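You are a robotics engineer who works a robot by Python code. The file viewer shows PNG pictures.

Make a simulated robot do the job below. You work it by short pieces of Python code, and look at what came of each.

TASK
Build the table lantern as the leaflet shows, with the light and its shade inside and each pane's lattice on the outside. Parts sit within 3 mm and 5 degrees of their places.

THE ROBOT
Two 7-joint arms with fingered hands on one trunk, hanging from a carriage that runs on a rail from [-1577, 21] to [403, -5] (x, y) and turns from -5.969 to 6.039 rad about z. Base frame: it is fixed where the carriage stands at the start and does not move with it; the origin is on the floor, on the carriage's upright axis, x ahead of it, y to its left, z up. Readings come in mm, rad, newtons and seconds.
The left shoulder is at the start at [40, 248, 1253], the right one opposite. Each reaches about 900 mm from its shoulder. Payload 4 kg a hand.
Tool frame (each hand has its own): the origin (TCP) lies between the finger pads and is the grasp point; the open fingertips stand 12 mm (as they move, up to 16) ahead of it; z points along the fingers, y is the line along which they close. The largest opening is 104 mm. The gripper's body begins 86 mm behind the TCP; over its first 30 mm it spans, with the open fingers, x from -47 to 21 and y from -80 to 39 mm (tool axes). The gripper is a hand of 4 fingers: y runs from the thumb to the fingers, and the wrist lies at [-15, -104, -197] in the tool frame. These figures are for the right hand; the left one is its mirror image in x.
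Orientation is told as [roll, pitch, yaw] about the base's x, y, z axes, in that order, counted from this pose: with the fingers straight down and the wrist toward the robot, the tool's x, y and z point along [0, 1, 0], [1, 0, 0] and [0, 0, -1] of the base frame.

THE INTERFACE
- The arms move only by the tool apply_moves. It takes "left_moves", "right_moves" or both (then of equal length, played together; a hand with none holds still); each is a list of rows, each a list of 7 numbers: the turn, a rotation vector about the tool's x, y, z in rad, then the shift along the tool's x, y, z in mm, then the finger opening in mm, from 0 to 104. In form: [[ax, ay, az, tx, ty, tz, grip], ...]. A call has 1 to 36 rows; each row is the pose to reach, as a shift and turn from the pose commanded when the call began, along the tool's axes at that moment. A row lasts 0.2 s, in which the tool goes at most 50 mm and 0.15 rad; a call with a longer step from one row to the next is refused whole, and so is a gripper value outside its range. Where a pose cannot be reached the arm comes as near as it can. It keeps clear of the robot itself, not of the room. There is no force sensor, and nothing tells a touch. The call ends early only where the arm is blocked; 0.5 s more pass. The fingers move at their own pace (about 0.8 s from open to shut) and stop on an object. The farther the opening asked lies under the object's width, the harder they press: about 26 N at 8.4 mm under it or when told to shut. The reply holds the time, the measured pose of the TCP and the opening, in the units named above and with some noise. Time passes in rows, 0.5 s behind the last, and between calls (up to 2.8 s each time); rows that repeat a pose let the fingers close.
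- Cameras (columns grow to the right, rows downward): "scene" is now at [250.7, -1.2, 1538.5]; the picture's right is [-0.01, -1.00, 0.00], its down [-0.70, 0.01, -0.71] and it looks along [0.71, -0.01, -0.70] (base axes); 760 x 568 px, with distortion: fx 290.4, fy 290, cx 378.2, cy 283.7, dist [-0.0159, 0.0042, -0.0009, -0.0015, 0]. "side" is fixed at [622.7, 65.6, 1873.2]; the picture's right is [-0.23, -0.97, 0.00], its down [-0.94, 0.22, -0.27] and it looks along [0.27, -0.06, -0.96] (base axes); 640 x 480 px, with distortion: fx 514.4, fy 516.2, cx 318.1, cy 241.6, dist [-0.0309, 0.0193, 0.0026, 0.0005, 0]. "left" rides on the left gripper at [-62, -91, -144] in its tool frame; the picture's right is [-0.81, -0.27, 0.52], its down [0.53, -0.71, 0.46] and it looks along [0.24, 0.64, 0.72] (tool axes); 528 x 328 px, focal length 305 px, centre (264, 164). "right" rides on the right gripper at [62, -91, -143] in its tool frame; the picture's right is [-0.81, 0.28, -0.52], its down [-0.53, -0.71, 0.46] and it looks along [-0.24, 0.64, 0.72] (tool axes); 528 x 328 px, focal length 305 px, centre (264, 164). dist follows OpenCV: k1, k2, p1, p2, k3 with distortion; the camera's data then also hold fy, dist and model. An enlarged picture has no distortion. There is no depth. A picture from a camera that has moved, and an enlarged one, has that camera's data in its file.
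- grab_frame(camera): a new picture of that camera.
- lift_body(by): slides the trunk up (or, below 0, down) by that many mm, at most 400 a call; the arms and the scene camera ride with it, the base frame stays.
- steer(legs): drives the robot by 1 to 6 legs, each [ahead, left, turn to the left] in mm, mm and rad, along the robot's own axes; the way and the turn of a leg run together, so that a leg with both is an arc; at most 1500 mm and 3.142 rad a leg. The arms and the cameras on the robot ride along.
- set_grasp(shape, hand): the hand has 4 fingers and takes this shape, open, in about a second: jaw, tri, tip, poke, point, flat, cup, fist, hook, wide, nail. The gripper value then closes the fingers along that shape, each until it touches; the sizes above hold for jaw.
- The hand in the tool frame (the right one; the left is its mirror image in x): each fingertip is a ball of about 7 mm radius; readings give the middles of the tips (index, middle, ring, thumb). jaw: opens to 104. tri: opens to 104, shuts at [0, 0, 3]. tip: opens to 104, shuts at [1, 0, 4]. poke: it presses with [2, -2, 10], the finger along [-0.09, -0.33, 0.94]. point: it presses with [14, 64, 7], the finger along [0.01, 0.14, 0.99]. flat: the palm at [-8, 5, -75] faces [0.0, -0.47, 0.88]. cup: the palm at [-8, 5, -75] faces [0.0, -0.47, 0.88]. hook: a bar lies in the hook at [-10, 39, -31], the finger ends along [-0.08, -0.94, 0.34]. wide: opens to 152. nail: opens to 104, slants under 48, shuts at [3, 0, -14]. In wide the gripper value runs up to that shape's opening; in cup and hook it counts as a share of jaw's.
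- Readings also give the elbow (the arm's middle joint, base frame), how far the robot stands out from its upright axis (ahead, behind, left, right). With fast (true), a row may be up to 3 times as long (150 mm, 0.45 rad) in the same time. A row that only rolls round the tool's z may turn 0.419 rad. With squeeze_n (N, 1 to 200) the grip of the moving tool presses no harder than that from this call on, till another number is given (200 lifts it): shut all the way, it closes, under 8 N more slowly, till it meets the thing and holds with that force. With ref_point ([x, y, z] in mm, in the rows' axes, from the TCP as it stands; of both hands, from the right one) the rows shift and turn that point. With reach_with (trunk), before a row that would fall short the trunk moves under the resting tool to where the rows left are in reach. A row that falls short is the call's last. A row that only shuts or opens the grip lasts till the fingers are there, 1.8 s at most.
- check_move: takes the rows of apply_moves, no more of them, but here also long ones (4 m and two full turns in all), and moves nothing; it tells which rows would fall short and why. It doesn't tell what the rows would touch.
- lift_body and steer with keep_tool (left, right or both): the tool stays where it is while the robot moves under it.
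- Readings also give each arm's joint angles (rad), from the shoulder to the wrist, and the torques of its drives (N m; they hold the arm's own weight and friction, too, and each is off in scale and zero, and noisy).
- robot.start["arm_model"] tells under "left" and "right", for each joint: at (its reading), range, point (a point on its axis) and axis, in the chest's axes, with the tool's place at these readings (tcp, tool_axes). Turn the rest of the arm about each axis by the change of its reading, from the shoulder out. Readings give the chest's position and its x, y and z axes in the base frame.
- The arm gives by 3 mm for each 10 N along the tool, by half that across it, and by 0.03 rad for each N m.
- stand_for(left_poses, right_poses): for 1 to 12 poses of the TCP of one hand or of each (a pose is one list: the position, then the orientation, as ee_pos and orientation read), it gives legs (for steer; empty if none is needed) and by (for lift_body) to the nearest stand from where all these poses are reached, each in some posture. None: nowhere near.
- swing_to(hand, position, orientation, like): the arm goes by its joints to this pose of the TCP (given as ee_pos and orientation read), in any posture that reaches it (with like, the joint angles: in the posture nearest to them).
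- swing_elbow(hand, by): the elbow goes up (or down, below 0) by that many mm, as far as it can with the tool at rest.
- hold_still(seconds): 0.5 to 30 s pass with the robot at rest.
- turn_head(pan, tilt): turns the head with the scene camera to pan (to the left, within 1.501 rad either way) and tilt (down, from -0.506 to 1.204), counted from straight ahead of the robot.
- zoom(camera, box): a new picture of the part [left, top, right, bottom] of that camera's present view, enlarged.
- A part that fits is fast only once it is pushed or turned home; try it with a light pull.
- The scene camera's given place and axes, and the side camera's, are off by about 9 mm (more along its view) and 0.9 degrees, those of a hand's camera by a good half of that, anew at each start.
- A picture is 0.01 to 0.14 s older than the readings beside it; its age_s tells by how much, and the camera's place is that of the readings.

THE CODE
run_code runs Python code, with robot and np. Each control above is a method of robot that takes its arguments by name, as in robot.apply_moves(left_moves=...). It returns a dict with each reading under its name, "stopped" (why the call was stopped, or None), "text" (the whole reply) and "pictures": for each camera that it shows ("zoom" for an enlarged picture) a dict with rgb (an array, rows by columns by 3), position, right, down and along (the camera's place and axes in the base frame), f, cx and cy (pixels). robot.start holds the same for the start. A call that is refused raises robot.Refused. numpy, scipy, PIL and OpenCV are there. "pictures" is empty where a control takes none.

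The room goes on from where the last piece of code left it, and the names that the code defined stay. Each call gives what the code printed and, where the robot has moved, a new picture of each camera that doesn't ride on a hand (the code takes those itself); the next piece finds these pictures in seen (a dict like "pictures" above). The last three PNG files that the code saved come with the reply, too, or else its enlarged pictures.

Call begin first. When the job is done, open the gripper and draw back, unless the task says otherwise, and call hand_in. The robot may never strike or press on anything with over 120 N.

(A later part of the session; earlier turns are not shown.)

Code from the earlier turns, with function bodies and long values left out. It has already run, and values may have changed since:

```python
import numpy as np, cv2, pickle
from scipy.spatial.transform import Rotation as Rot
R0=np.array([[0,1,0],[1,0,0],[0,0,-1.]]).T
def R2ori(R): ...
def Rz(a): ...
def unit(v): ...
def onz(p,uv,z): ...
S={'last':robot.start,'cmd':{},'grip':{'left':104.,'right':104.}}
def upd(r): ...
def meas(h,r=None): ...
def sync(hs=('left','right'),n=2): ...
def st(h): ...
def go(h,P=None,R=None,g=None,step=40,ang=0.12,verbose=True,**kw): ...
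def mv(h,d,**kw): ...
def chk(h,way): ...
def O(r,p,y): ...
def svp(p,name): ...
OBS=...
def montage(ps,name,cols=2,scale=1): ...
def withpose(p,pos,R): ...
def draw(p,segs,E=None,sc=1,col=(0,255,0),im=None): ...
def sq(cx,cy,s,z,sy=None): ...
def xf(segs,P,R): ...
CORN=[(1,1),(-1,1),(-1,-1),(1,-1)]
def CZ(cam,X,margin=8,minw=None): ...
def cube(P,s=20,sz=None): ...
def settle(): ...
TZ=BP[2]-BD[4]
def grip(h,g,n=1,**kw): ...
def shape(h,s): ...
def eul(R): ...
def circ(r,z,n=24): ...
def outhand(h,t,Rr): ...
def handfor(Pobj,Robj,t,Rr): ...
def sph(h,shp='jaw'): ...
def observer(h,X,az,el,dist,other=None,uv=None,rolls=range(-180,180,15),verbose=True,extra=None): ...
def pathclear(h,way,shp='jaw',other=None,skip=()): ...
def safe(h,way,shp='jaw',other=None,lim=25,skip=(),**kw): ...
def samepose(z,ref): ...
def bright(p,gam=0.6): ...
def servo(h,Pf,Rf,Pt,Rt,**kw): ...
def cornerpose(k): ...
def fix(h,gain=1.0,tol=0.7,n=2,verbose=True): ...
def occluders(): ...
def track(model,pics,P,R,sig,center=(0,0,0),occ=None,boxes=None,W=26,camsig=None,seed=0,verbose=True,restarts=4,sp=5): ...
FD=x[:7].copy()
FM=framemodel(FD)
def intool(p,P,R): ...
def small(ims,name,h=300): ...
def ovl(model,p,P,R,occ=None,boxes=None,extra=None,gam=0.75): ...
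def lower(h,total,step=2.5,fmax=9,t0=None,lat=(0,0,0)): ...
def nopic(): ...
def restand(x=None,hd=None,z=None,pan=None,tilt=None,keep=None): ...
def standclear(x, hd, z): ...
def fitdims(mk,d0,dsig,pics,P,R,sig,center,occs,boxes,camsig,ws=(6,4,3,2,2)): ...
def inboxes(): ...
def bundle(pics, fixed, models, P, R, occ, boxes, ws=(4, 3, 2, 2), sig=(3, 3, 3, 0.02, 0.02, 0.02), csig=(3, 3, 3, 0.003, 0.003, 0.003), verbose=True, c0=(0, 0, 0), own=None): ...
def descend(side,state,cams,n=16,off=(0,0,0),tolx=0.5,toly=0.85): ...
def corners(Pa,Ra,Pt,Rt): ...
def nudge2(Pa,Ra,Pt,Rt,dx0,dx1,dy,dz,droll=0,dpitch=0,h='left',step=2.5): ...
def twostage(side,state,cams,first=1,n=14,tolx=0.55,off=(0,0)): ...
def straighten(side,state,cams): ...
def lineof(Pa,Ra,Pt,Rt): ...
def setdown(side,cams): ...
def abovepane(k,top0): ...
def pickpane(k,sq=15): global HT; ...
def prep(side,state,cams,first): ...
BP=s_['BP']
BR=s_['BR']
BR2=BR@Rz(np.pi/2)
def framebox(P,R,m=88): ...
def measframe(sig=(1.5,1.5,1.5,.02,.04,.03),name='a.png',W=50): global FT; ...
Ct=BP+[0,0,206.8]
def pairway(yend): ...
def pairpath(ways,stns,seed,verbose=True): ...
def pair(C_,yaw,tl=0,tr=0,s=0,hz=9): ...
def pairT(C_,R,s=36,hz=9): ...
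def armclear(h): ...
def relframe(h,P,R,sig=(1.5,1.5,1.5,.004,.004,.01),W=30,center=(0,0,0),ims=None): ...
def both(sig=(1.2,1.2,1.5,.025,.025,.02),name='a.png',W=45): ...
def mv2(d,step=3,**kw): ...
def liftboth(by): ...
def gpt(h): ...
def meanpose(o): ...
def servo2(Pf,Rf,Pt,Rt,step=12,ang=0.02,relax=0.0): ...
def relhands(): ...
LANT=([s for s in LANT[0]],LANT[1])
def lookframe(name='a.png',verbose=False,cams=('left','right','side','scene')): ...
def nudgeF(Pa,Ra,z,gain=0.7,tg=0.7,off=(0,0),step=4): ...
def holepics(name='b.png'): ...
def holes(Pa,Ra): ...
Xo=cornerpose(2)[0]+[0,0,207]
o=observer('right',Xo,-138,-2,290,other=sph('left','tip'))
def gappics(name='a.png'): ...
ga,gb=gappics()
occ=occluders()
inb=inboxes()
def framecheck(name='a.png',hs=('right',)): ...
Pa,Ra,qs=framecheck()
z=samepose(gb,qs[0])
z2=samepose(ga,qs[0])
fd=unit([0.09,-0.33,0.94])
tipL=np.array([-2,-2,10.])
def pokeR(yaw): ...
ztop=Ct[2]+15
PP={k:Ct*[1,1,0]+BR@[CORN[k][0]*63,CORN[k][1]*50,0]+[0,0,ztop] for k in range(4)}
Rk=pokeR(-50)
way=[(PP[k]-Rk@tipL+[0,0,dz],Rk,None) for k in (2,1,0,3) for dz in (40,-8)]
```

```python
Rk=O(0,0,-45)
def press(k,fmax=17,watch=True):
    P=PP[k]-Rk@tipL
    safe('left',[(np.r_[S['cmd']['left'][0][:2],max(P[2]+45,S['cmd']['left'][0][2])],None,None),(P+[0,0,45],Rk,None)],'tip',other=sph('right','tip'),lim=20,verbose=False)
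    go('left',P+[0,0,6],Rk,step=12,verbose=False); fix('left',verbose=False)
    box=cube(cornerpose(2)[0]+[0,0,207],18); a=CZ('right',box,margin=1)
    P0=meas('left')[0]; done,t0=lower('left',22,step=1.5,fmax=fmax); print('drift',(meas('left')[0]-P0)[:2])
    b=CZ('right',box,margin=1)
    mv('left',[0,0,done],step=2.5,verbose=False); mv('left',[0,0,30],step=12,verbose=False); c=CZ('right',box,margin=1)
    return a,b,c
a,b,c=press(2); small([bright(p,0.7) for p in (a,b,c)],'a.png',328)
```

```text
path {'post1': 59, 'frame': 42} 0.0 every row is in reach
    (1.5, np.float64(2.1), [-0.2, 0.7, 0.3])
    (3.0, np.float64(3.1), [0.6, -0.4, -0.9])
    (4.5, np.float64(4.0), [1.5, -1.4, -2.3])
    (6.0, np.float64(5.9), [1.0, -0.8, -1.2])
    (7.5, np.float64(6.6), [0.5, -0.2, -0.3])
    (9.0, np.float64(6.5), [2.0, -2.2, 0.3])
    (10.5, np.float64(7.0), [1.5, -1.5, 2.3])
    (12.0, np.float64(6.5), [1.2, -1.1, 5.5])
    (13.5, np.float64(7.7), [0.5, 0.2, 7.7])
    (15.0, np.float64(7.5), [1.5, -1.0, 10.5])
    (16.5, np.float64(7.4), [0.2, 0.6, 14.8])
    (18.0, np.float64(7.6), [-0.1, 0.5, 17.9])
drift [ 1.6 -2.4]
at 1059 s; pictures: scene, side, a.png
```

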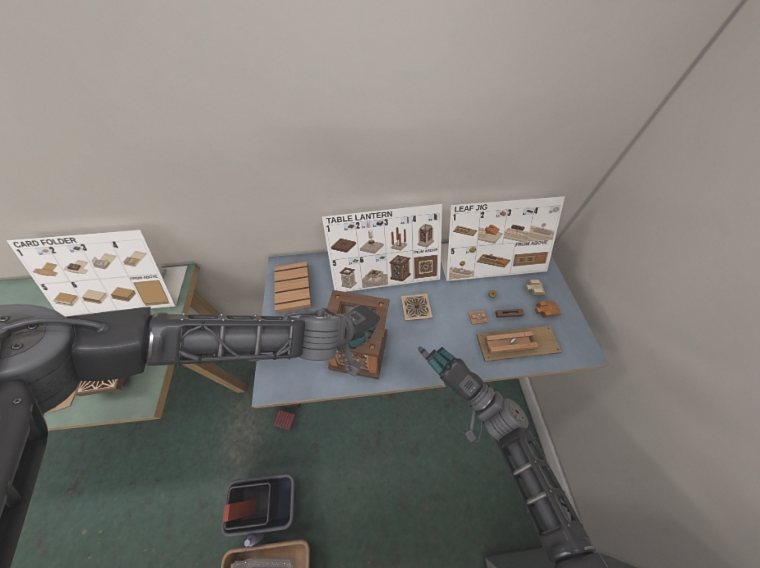

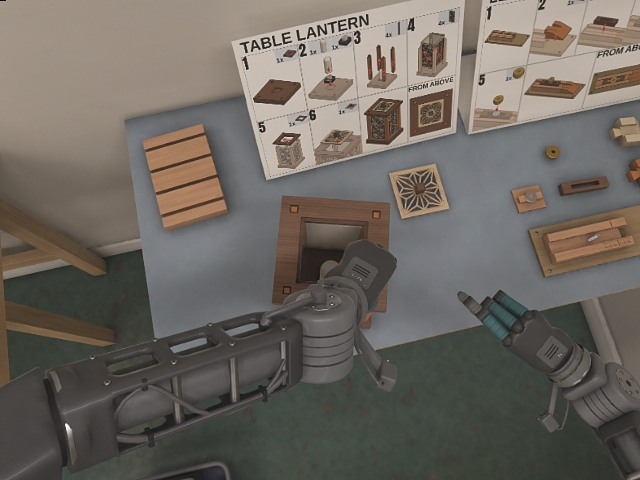

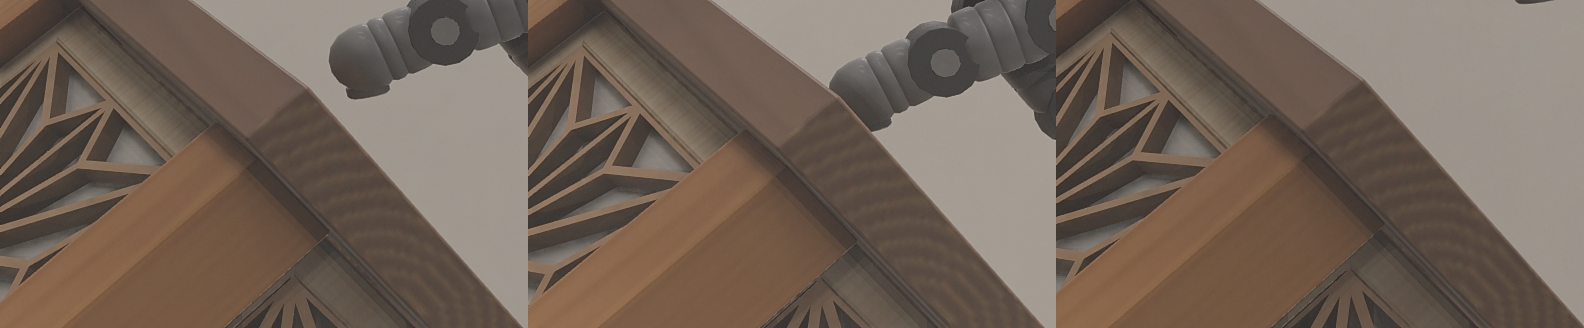

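```python
a,b,c=press(0,fmax=15)
safe('left',[(S['cmd']['left'][0]+[0,0,30],None,None),(np.array([760,260,1220.]),O(0,0,-20),None)],'tip',other=sph('right','tip'))
Xf=cornerpose(2)[0]+[0,0,25]
for az,el,d in [(-150,12,330),(-165,10,330),(-140,15,330)]:
    o=observer('right',Xf,az,el,d,other=sph('left','tip'))
    if o: print(az,el,d,pathclear('right',[(o[0],o[1],None)],'tip',sph('left','tip')),chk('right',[(o[0],o[1],None)]).split('\n')[0])
nopic()
```

```text
path {'post3': 51, 'post1': 52, 'frame': 42} 0.0 every row is in reach
    (1.5, np.float64(1.4), [-0.3, 0.3, 0.0])
    (3.0, np.float64(3.9), [0.1, 0.2, -0.4])
    (4.5, np.float64(6.6), [0.4, -0.2, -1.1])
    (6.0, np.float64(5.4), [0.6, -0.5, -1.2])
    (7.5, np.float64(7.5), [1.6, -0.7, 1.1])
    (9.0, np.float64(7.4), [1.8, -1.4, 1.8])
    (10.5, np.float64(7.2), [0.5, -0.6, 3.5])
    (12.0, np.float64(7.7), [0.8, -1.1, 4.3])
    (13.5, np.float64(7.8), [1.9, -1.8, 5.2])
    (15.0, np.float64(7.4), [0.1, -1.2, 8.6])
    (16.5, np.float64(7.9), [-0.5, -0.2, 13.5])
    (18.0, np.float64(7.5), [-0.4, 0.4, 16.2])
drift [ 6.4 -0.7]
path {} 0.0 every row is in reach
left pos [ 765.4  264.2 1218.7] ori [ -0.2  -0.1 -19.9] open 0.0 err [ 5.4  4.2 -1.3] [-0.23  0.02  0.06] q [ 1.64  1.32 -2.13  2.02  0.83 -0.61  0.87] elb [ 442.  533. 1572.]
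observer [ 626.02 -188.66  950.97] [  5. -48.  21.] clear 80 margin 0.35 [-0.23  0.11 -0.12  1.09  2.51 -0.77 -2.55]
-150 12 330 ({}, np.float64(0.0)) every row is in reach
observer [ 586.4   -93.03 1015.49] [-77.  -9.  72.] clear 102 margin 0.83 [-0.13  0.43 -1.06  1.42  1.03  0.74 -2.03]
-165 10 330 ({}, np.float64(6.03)) right hand would fall short: row 1 (row 1: the arm would meet the robot's body; short by 77.0 mm and 0.541 rad; another posture of the arm reaches the last pose; with reach_with the robot looks for a place from which the rows are in reach)
observer [ 655.78 -193.57  985.55] [-24. -43.  58.] clear 92 margin 0.39 [-0.17  0.26 -0.24  1.21  2.33 -0.75 -2.62]
-140 15 330 ({}, np.float64(0.0)) every row is in reach
at 1076 s; pictures: scene, side, n.png
```

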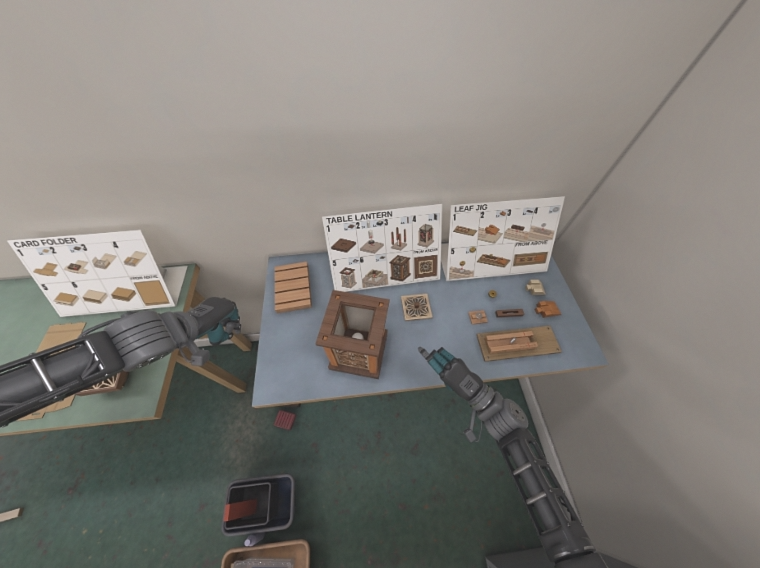

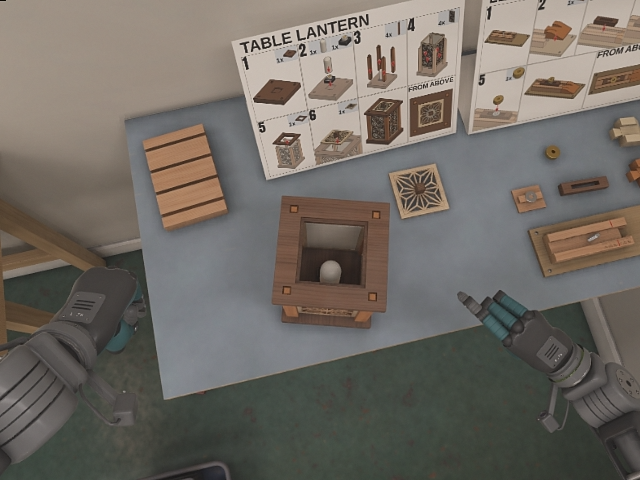

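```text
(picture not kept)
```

```python
Pa,Ra,qs=framecheck()
for l in standclear(233,-0.12,1425)[::8]: print(l)
upd(robot.lift_body(by=-150)); sync(n=1); st('right')
a=CZ('right',np.array([BP+BR@[a*88,b*88,z] for a,b in CORN for z in (-26,30)]),margin=2)
b=CZ('right',cube(cornerpose(2)[0]+[0,0,3],18),margin=1)
c=CZ('right',cube(cornerpose(1)[0]+[0,0,3],18),margin=1)
d=CZ('right',cube(cornerpose(3)[0]+[0,0,3],18),margin=1)
montage([bright(p,0.7) for p in (a,b,c,d)],'a.png',2,scale=1.3); print(a['position'])
```

```text
reg right [ 0.82 -2.37  0.34]
 reg side [-0.45 -0.41  0.26]
 reg scene [1.66 0.02 0.02]
  bundle [('right', 108, 0.21, 228, 0.12), ('side', 873, 0.29, 216, 0.25), ('scene', 807, 0.27, 415, 0.22)]
frame rel [-0.61 -0.15  1.17] [ 0.04  0.12 -0.03] [[-0.6, -0.2, 1.1], [-0.6, -0.1, 1.3], [-0.6, -0.1, 1.3], [-0.6, -0.2, 1.0]]
{'left': ('frame', 170), 'right': ('frame', 99)}
{'left': ('frame', 128), 'right': ('table', 55)}
right pos [ 682.9 -179.8  966.1] ori [-28.9 -60.6  62.9] open 53.6 err [0. 0. 0.] [-0. -0.  0.] q [-0.21  0.27 -0.18  1.46  2.44 -0.85 -2.52] elb [ 197. -330. 1117.]
[ 517.04 -237.13  937.2 ]
at 1079 s; pictures: scene, side, a.png
```

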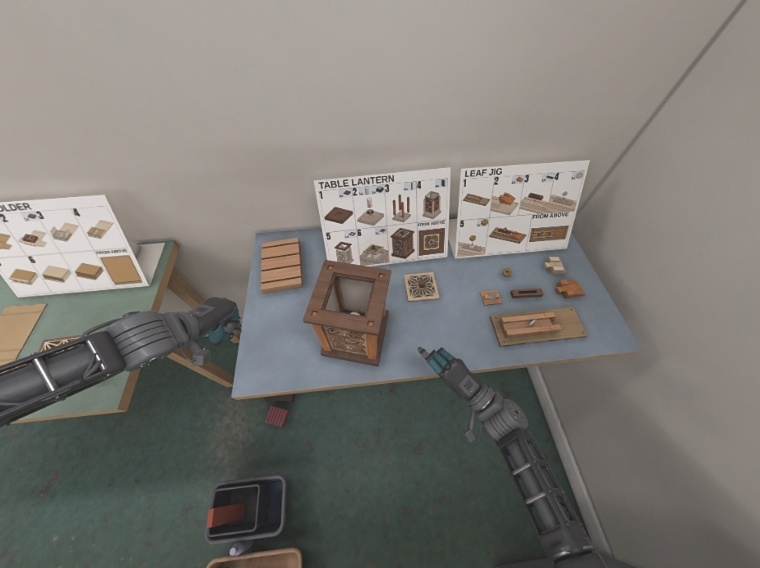

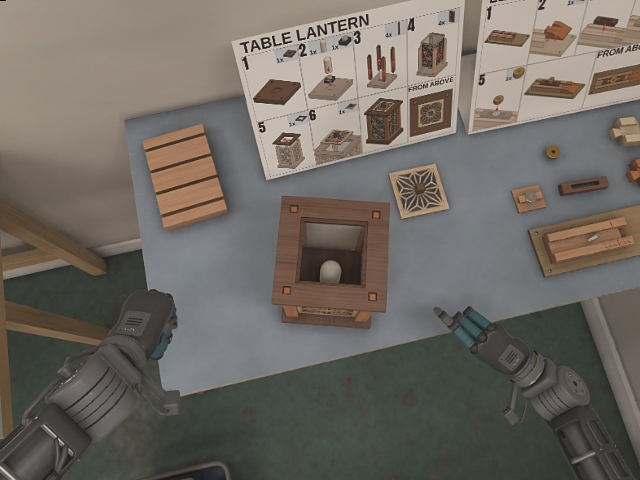

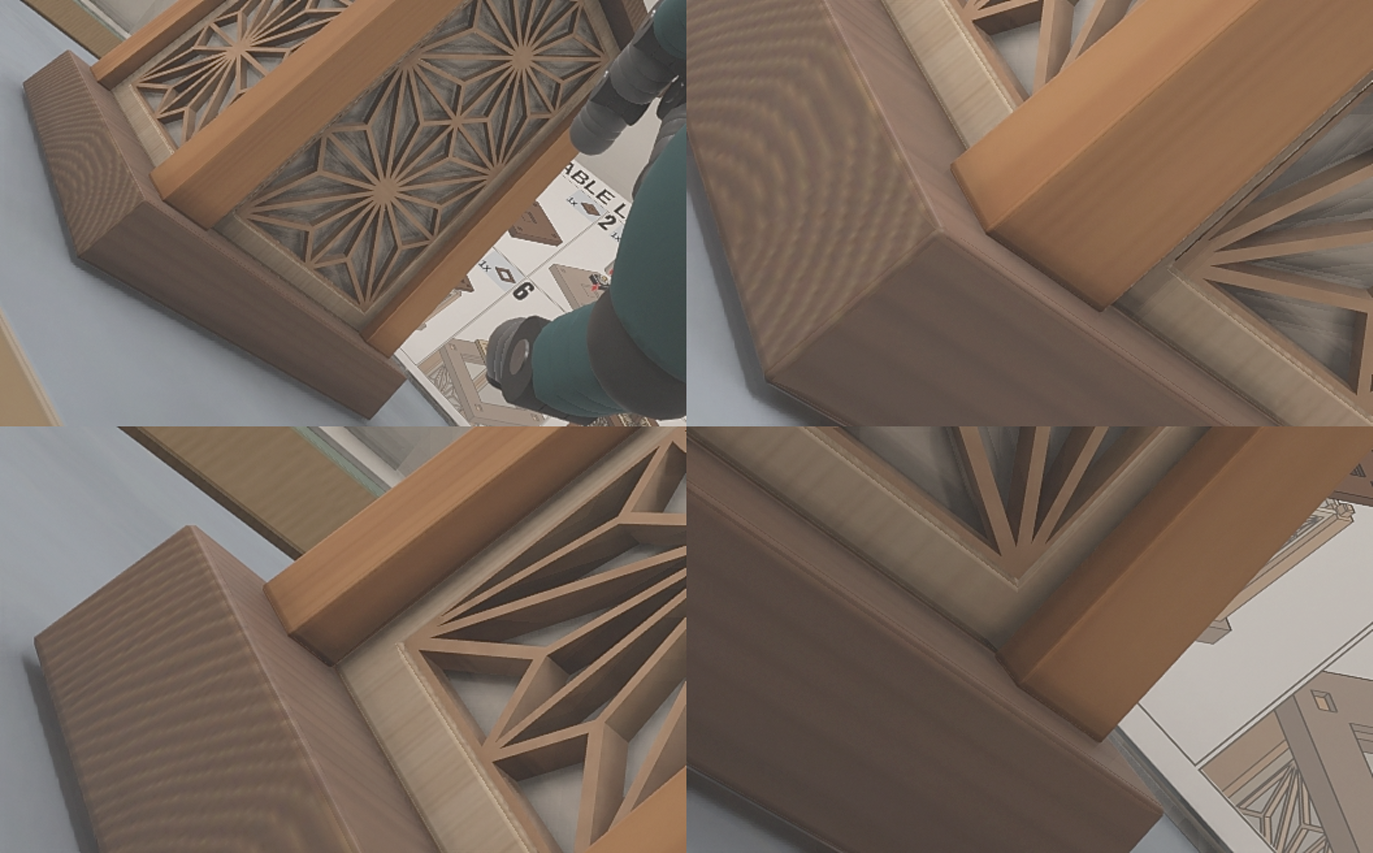

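```python
safe('right',[(S['cmd']['right'][0]+[0,-60,120],None,None),(np.array([740,-330,1180.]),O(0,0,50),None)],'tip',other=sph('left','tip'))
safe('left',[(np.array([720,330,1200.]),O(0,0,-20),None)],'tip',other=sph('right','tip'))
for l in standclear(365,0,1400)[::2]: print(l)
restand(365,0,1400,0.0,1.1)
pl_=[CZ(c,cube([957,-236,875],58,15),margin=1) for c in ('side','scene')]
small([bright(p,0.8) for p in pl_],'a.png',560)
```

```text
path {} 0.0 every row is in reach
right pos [ 741.1 -330.1 1181.1] ori [ 0.   0.3 50.1] open 53.6 err [ 1.1 -0.1  1.1] [-0.22  0.18  0.13] q [ 0.88  1.06 -0.84  1.77  1.56 -1.15 -0.47] elb [ 356. -541. 1332.]
path {} 0.0 every row is in reach
left pos [ 722.   332.3 1200.7] ori [ -0.1  -0.1 -20.2] open 0.0 err [2.  2.3 0.7] [-0.13 -0.01 -0.23] q [ 1.83  1.71 -1.91  2.21  1.28 -0.91  0.35] elb [ 327.  562. 1417.]
{'left': ('frame', 211), 'right': ('rwall', 202)}
{'left': ('frame', 226), 'right': ('frame', 195)}
{'left': ('frame', 245), 'right': ('frame', 194)}
{'left': ('frame', 268), 'right': ('frame', 168)}
{'left': ('frame', 283), 'right': ('frame', 133)}
stand [367.6, -4.1, -0.001] [364.8, -4.0, 1400.1]
left pos [ 810.8  384.2 1169.1] ori [ -0.2   0.1 -13.2] open 0.0 err [0. 0. 0.] [ 0. -0. -0.] q [ 1.83  1.71 -1.92  2.21  1.28 -0.91  0.35] elb [ 392.  570. 1387.]
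right pos [ 907.2 -270.4 1149.7] ori [ 0.1  0.2 57. ] open 53.6 err [0. 0. 0.] [0. 0. 0.] q [ 0.88  1.06 -0.84  1.77  1.56 -1.15 -0.47] elb [ 552. -526. 1299.]
at 1088 s; pictures: scene, side, a.png
```

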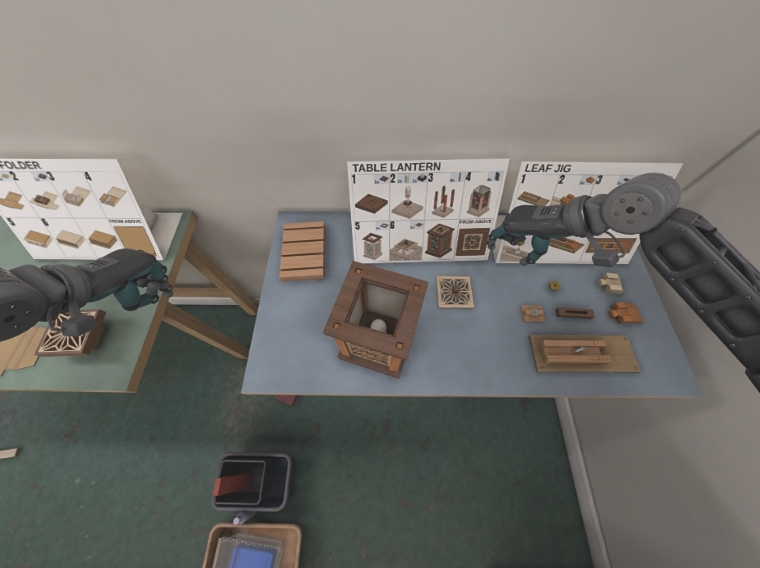

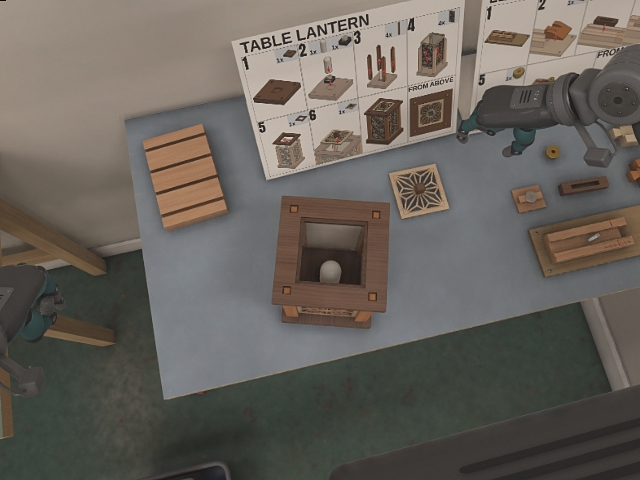

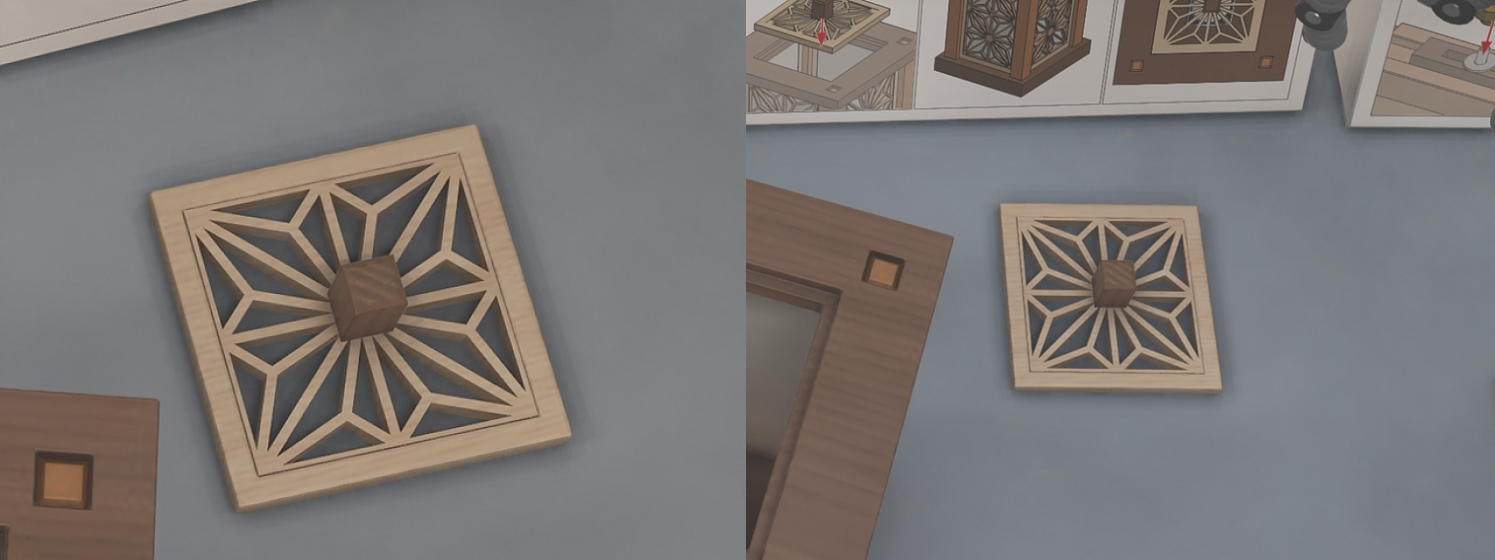

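```python
cs=np.array([onz(pl_[0],np.array(u)*480/560,TZ+5.5) for u in [(151,191),(476,124),(571,434),(240,509)]]); print(cs,np.linalg.norm(cs-np.roll(cs,1,0),axis=1))
Lc=cs.mean(0); Ly=np.arctan2(*(cs[0]+cs[1]-cs[2]-cs[3])[[1,0]]); print(Lc,np.degrees(Ly))
for z in (20,25,30):
    ks=np.array([onz(pl_[0],np.array(u)*480/560,TZ+z) for u in [(342,266),(393,254),(407,298),(355,311)]]); print(z,ks.mean(0)-Lc,np.linalg.norm(ks-np.roll(ks,1,0),axis=1))
LP=np.array([Lc[0],Lc[1],TZ]); LR=Rz(Ly+np.pi/2)
OBS['lid']=(LP+[0,0,3],LR,np.array([52,52,3.])); OBS['knob']=(LP+[0,0,14],LR,np.array([9,9,14.]))
safe('right',[(LP+[0,0,200],LR@R0,40),(LP+[0,0,75],LR@R0,40)],'tip',other=sph('left','tip')); fix('right')
pr_=CZ('right',cube(LP+[0,0,10],58,15),margin=2); svp(bright(pr_,0.8),'a.png')
```

```text
[[1002.81 -183.97  869.06]
 [ 999.89 -286.04  869.06]
 [ 897.8  -283.04  869.06]
 [ 899.27 -181.07  869.06]] [103.57 102.11 102.13 101.97]
[ 949.94 -233.53  869.06] -1.6445573169905925
20 [ 3.31 -2.72 14.5 ] [14.57 15.8  14.35 16.12]
25 [ 1.63 -1.17 19.5 ] [14.5  15.72 14.28 16.04]
30 [-0.04  0.37 24.5 ] [14.43 15.64 14.21 15.96]
path {'lid': 58, 'knob': 40} 0.0 every row is in reach
right pos [ 950.  -232.7  937. ] ori [-0.2 -0.1 88.5] open 40.7 err [ 0.06  0.83 -1.56] [ 0.11 -0.17  0.17] q [ 0.83  0.58 -0.95  1.    1.64 -1.22 -1.45] elb [ 627. -409. 1223.]
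right pos [ 950.2 -232.8  938.6] ori [ 0.2  0.5 88. ] open 40.7 err [0.26 0.73 0.04] [-0.45  0.24 -0.35] q [ 0.84  0.57 -0.96  0.99  1.63 -1.22 -1.43] elb [ 627. -410. 1226.]
at 1092 s; pictures: scene, side, a.png
```

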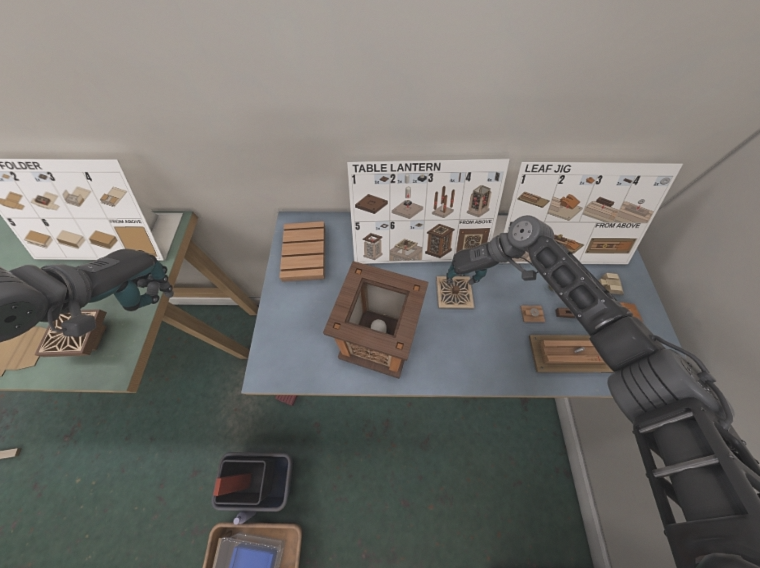

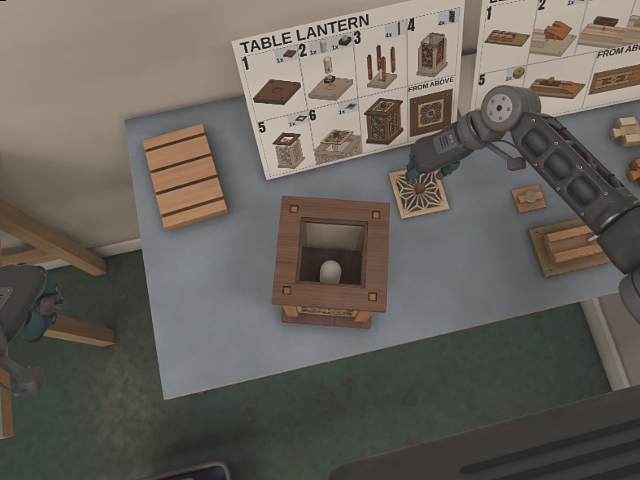

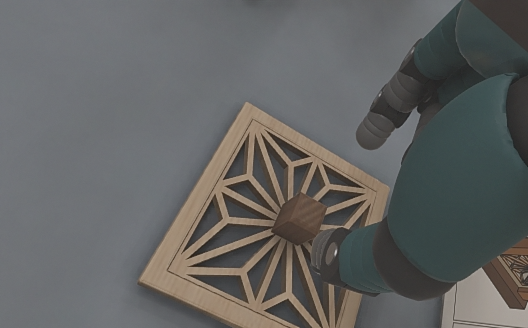

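```python
def lidmodel(d):
    L,T,Ri,K,Kh=d; A=lambda *a:np.array(a,float)
    s=sq(0,0,L,T)+sq(0,0,L,0)+sq(0,0,Ri,T)+sq(0,0,K,Kh)
    for a,b in CORN: s+=[(A(a*L/2,b*L/2,0),A(a*L/2,b*L/2,T)),(A(a*K/2,b*K/2,T+1),A(a*K/2,b*K/2,Kh))]
    return s,[((-L/2,-L/2,0),(L/2,L/2,T)),((-K/2,-K/2,0),(K/2,K/2,Kh))]
LD=[102.5,5.5,84,16,29]; LIDM=lidmodel(LD); occ=occluders()
pp=[pl_[0],pl_[1],pr_]; occs=[None,None,occ]; pq=[]
for p,oc in zip(pp,occs):
    Pa,Ra=track(LIDM,[p],LP,LR,(2.5,2.5,1.5,.003,.003,.005),(0,0,5),oc,None,camsig={p['cam']:1e-6},verbose=False,W=24)
    print(p['cam'],Pa-LP,eul(LR.T@Ra)); D=LR@Ra.T; pq.append(withpose(p,LP+D@(p['position']-Pa),D@p['_R']))
    if p is pr_: LPr,LRr=Pa,Ra
Pn,Rn,d,qs=fitdims(lidmodel,LD,[1.5,1.5,3,2,4],pq,LP,LR,(2,2,.01,1e-4,1e-4,.02),(0,0,0),occs,None,{'side':0.0002,'scene':0.002,'right':0.003},ws=(6,4,3,2,2))
print(Pn,eul(Rn)); LD=list(d); LIDM=lidmodel(LD)
small([ovl(LIDM,q,Pn,Rn,oc) for q,oc in zip(qs,occs)],'a.png',400)
```

```text
side [ 0.14  0.02 -0.04] [-0.25 -0.1   0.27]
scene [ 1.14 -0.04 -0.94] [-0.12  0.14  0.36]
right [ 1.24 -0.82 -1.06] [ 0.06 -0.16  0.21]
dims [103.13   0.11  83.58  15.85  23.47] [('side', 655, 0.09), ('scene', 464, 0.14), ('right', 323, 0.11)]
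[ 951.62 -235.18  863.56] [-0.   -0.   88.36]
at 1092 s; pictures: a.png
```

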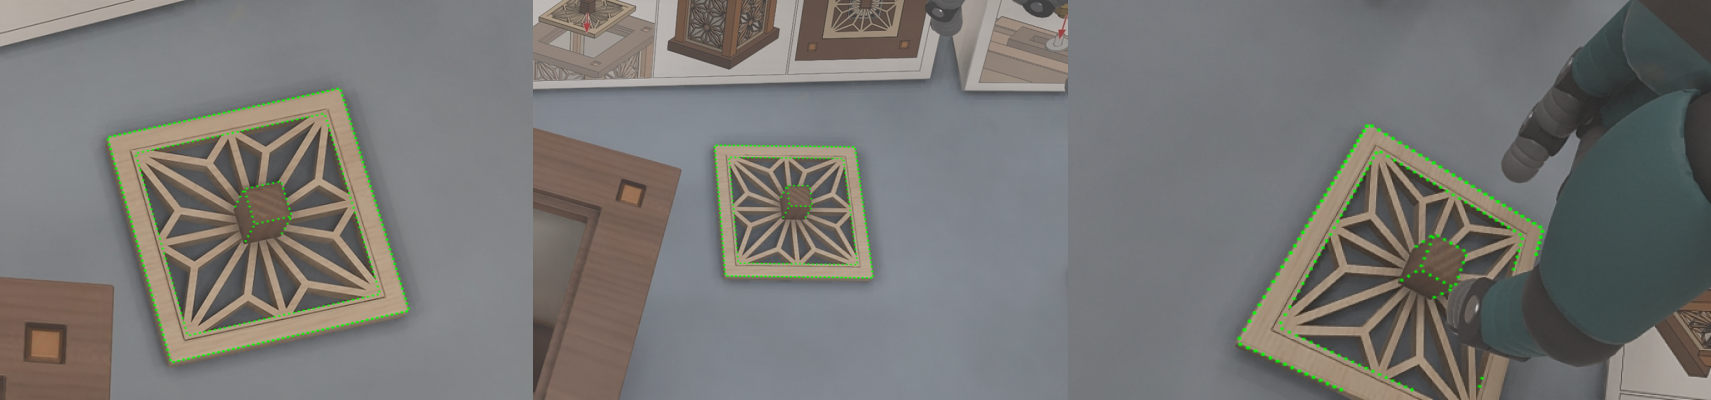

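```python
LD=[102.6,5.3,83.2,15.8,28.7]; m_=lidmodel(LD); LIDM=(m_[0][:4]+m_[0][8:],m_[1])
def lidbox(P,R,m=55): return np.array([P+R@[a*m,b*m,z] for a,b in CORN for z in (0,28)])
def rellid(P,R,sig=(1.5,1.5,1.5,.004,.004,.01),center=(0,0,5),W=30,name=None,boxes=None):
    p=CZ('right',lidbox(P,R),margin=4); occ=occluders()
    Pa,Ra=track(LIDM,[p],P,R,sig,center,occ,boxes,camsig={'right':1e-6},verbose=False,W=W); t,Rr=intool(p,Pa,Ra)
    print('lid in tool',t,eul(R0@Rr),'world',Pa,eul(Ra))
    if name: svp(dict(rgb=ovl(LIDM,p,Pa,Ra,occ,boxes)),name)
    return Pa,Ra,(t,Rr)
Pa,Ra,LT=rellid(LPr,LRr)
Rg=Rz(np.radians(eul(Ra)[2]))@R0
go('right',Pa+[0,0,45],Rg,34,step=12,verbose=False); fix('right',verbose=False)
Pa,Ra,LT=rellid(Pa,Ra); 
mv('right',Rg@(LT[0]-[0.3,-0.5,21.5]),step=6,verbose=False); settle()
Pa,Ra,LT=rellid(Pa,Ra,name='b.png'); d=LT[0]-[0.3,-0.5,21.5]
if np.abs(d).max()>1.2: mv('right',Rg@d,verbose=False); settle(); Pa,Ra,LT=rellid(Pa,Ra,name='b.png')
grip('right',0,squeeze_n=14); upd(robot.hold_still(seconds=1)); print(S['last']['right_opening'],S['last']['right_fingertips'])
Pa,Ra,LT=rellid(Pa,Ra,sig=(1.5,1.5,1,.01,.01,.04),W=45)
mv('right',[0,0,15],step=4,verbose=False); settle()
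Pa,Ra,LT=rellid(*outhand('right',*LT),sig=(1,1,1,.03,.03,.04),center=(0,0,18),W=45,name='a.png')
```

```text
lid in tool [-0.89 -1.12 73.77] [-0.33 -0.66  0.53] world [ 951.01 -234.8   863.34] [ 0.   -0.19 88.58]
lid in tool [-0.3  -1.33 43.48] [ 0.23 -0.17  0.11] world [ 950.76 -235.03  863.65] [ 0.04 -0.18 88.61]
lid in tool [ 1.15 -0.94 22.19] [ 0.51 -0.19  0.17] world [ 951.07 -234.53  864.3 ] [ 0.2  -0.36 88.63]
11.5 [[0.7, 9.6, 3.6], [-7.3, -2.8, -58.7], [-24.6, -5.0, -65.7], [0.6, -14.4, 3.1]]
lid in tool [ 1.31 -3.8  21.47] [ 0.27 -0.18  1.24] world [ 950.7  -237.57  864.8 ] [-0.04 -0.34 89.7 ]
lid in tool [ 1.74 -3.61 21.83] [-0.03 -0.64 -0.11] world [ 949.03 -237.2   879.69] [-0.21 -0.72 88.37]
at 1102 s; pictures: scene, side, b.png, a.png
```

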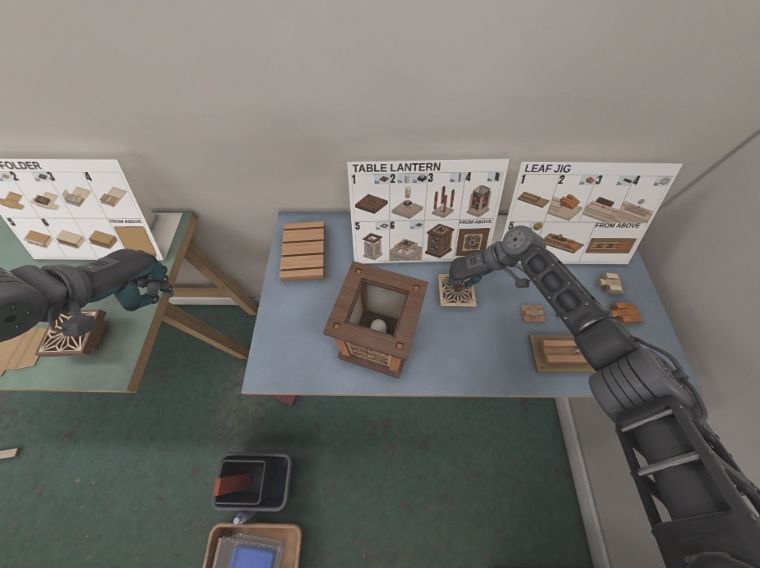

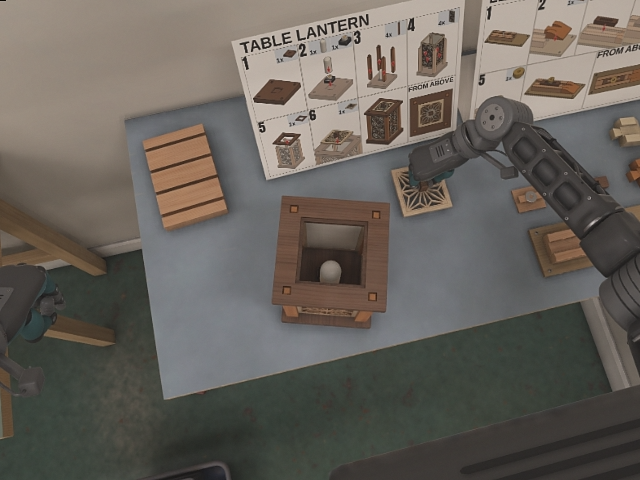

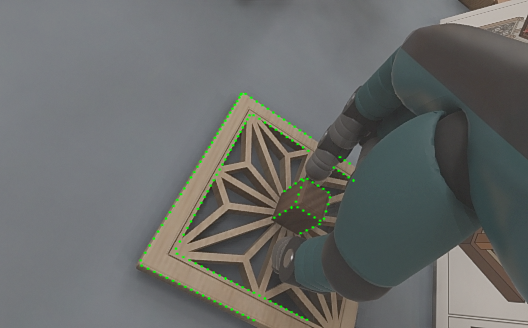

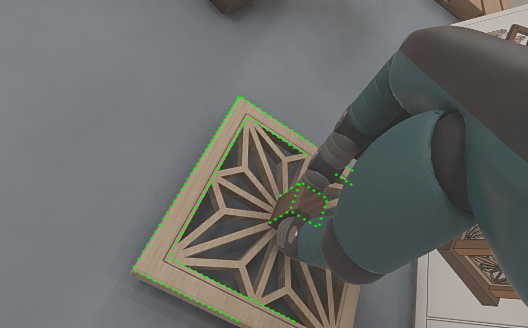

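```python
p=CZ('side',cube(BP+[0,0,50],30,50),margin=1)
im=draw(bright(p,0.5),xf(sq(0,0,44,14),BP,BR)+xf(circ(19,78),BP,BR)+xf(circ(19,14),BP,BR)); small([bright(p,0.5),im],'b.png',480)
OBS.pop('lid'); OBS.pop('knob')
Pfr,Rfr=Ct+BR@[-0.6,-0.2,1.0],BR2.copy()    # frame's underside centre; +x from the right border inward
Prb=Pfr+[0,0,FD[5]-FD[6]]                  # rebate floor
Ph,Rh=handfor(Prb+[0,0,35],Rfr,*LT); print(Ph,np.degrees(R2ori(Rh)))
way=[(np.array([940,-236,1175.]),None,None),(Ph+[0,0,15],Rh,None),(Ph,Rh,None)]
print(chk('right',way+[(Ph-[0,0,38],Rh,None)]).split('\n')[0])
safe('right',way,'tip',other=sph('left','tip'),step=20,ang=0.06); fix('right')
Pa,Ra,LT=rellid(*outhand('right',*LT),sig=(1,1,1,.03,.03,.04),center=(0,0,18),W=45,name='a.png')
```

```text
[ 811.09   -0.15 1162.25] [ 0.03  0.64 71.81]
every row is in reach
path {'table': 55, 'post3': 57, 'frame': 37} 0.0 every row is in reach
right pos [ 808.     0.8 1162.5] ori [-0.2  0.6 72.1] open 10.6 err [-3.09  0.95  0.25] [-0.05 -0.19  0.27] q [ 1.01  0.59 -1.08  2.    1.22 -1.25 -0.02] elb [ 653. -415. 1261.]
right pos [ 812.6    1.4 1160.9] ori [ 0.4  0.8 71.7] open 10.5 err [ 1.51  1.55 -1.35] [-0.04  0.41 -0.14] q [ 1.01  0.58 -1.08  1.98  1.22 -1.25 -0.02] elb [ 652. -408. 1263.]
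lid in tool [ 3.45 -3.23 20.47] [ 2.65  2.35 -0.9 ] world [ 807.84   -0.52 1140.82] [ 3.06  3.06 70.76]
at 1110 s; pictures: scene, side, b.png, a.png
```

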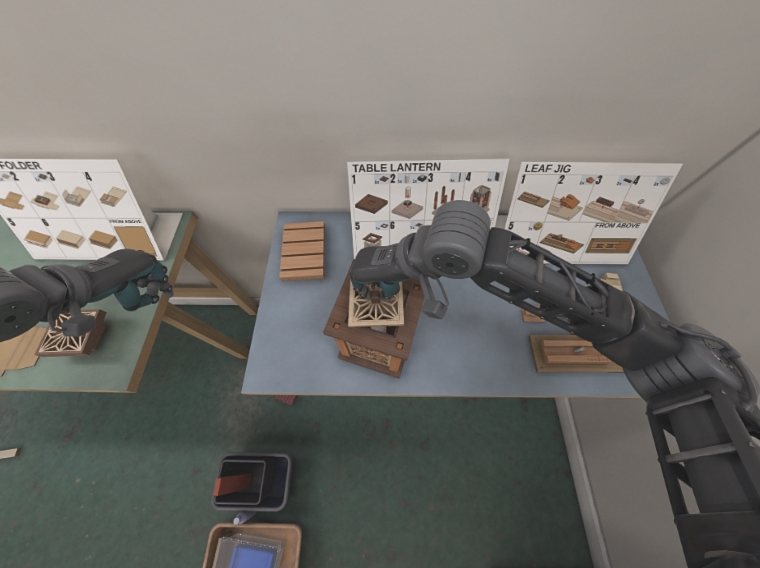

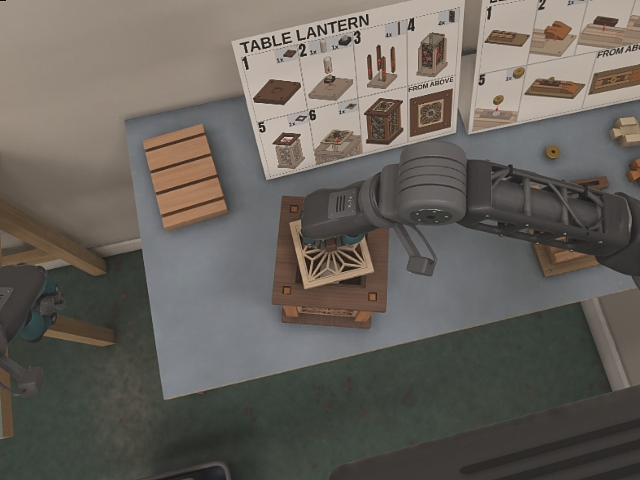

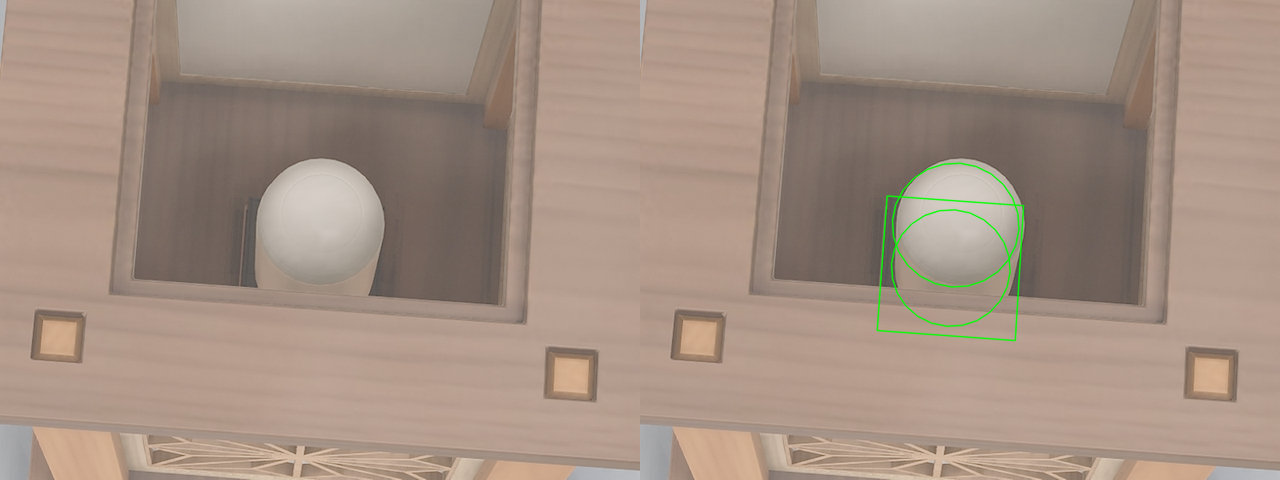

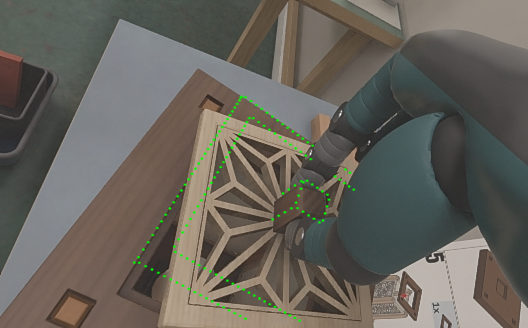

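```python
print(S['last']['right_opening'],S['last']['right_fingertips'])
LT=(np.array([1.7,-3.6,21.8]),R0.T@Rz(np.radians(16)))
Pa,Ra,LT=rellid(*outhand('right',*LT),sig=(1.5,1.5,1,.03,.03,.06),center=(0,0,18),W=50,name='a.png')
for i in range(3):
    upd(robot.hold_still(seconds=0.7)); Pa,Ra,LT=rellid(*outhand('right',*LT),sig=(1,1,1,.02,.02,.05),center=(0,0,18),W=45,name='a.png'); print('    ',S['last']['right_opening'],S['last']['right_fingertips'][0],S['last']['right_fingertips'][3])
```

```text
10.5 [[5.3, 11.2, 4.7], [-7.5, -3.2, -58.5], [-25.2, -4.5, -65.7], [-1.8, -14.1, 2.0]]
lid in tool [ 3.53 -7.03 18.23] [ 1.82  3.54 17.88] world [ 806.58   -4.07 1143.11] [ 2.44  4.08 89.55]
lid in tool [ 4.19 -6.86 18.06] [ 1.98  3.61 16.27] world [ 806.08   -3.74 1143.44] [ 2.57  4.14 87.94]
     9.5 [4.8, 11.2, 4.8] [0.2, -14.5, 1.7]
lid in tool [ 6.35 -6.62 18.36] [2.94 2.66 4.83] world [ 804.1    -2.85 1143.15] [ 3.41  3.3  76.48]
     9.8 [4.8, 11.2, 4.8] [3.1, -13.9, 3.3]
lid in tool [ 6.93 -4.76 20.21] [ 3.49  2.97 -0.03] world [ 804.12   -0.91 1141.28] [ 3.9   3.64 71.62]
     9.9 [4.5, 10.9, 3.2] [5.0, -14.0, 3.1]
at 1112 s; pictures: scene, side, a.png
```

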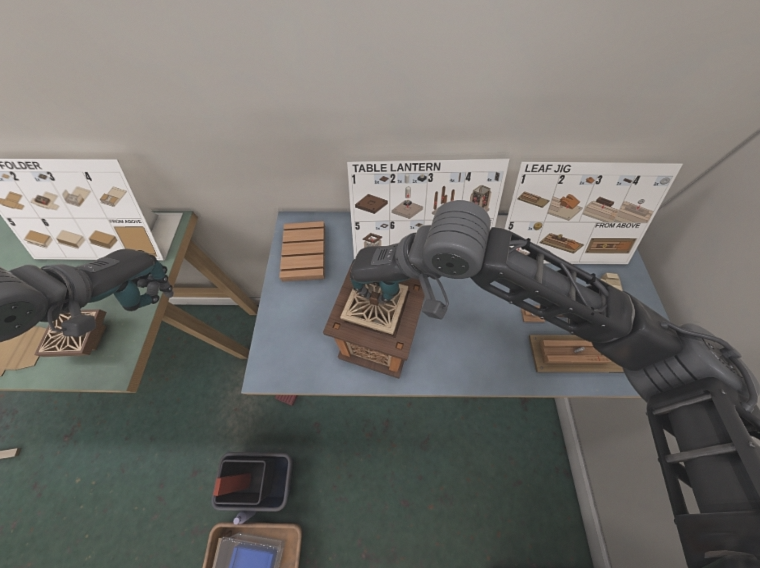

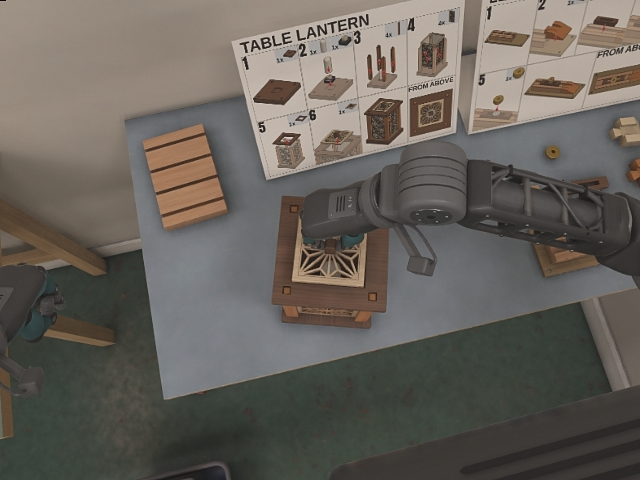

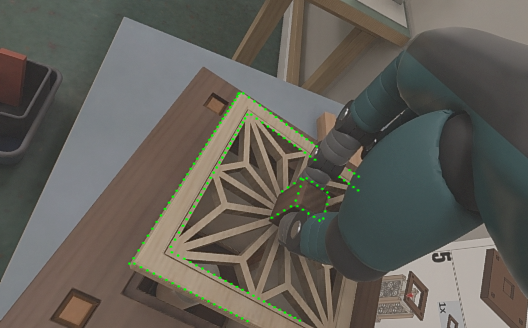

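```python
def trk(name=None):
    global LT
    Pa,Ra,LT=rellid(*outhand('right',*LT),sig=(1.2,1.2,1,.02,.02,.07),center=(0,0,18),W=50,name=name); print('    ',S['last']['right_opening'],S['last']['right_fingertips'][0],S['last']['right_fingertips'][3]); return Pa,Ra
grip('right',0,squeeze_n=9); Pa,Ra=trk()
servo('right',Pa,Ra,Prb+[0,0,14],Rfr,step=6,ang=0.03,verbose=False); settle(); Pa,Ra=trk()
for i in range(3): upd(robot.hold_still(seconds=1)); Pa,Ra=trk('a.png')
```

```text
lid in tool [ 7.12 -7.64 20.24] [  0.25   6.17 -19.5 ] world [ 803.03   -3.59 1141.28] [ 0.42  6.95 52.14]
     11.0 [0.8, 10.9, 4.8] [7.2, -13.0, 3.1]
lid in tool [ 5.86 -8.45 18.75] [ -3.61   6.91 -14.66] world [ 808.36   -4.62 1120.6 ] [-4.5   0.96 76.41]
     10.1 [0.8, 10.9, 4.8] [1.1, -14.6, 3.5]
lid in tool [ 2.04 -9.35 18.68] [-0.37  8.27 -0.39] world [ 812.2    -5.45 1120.74] [-2.7   2.71 90.51]
     10.1 [0.8, 10.9, 4.8] [1.1, -14.6, 3.5]
lid in tool [ 2.28 -7.14 16.  ] [ 0.87  6.11 -0.14] world [ 811.8    -3.52 1123.62] [-1.48  0.56 90.85]
     10.1 [0.8, 10.9, 4.8] [1.1, -14.6, 3.5]
lid in tool [ 2.2  -6.96 16.47] [ 0.81  5.84 -0.19] world [ 811.9    -3.29 1123.16] [-1.53  0.28 90.81]
     10.1 [0.8, 10.9, 4.8] [1.1, -14.6, 3.5]
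at 1119 s; pictures: scene, side, a.png
```

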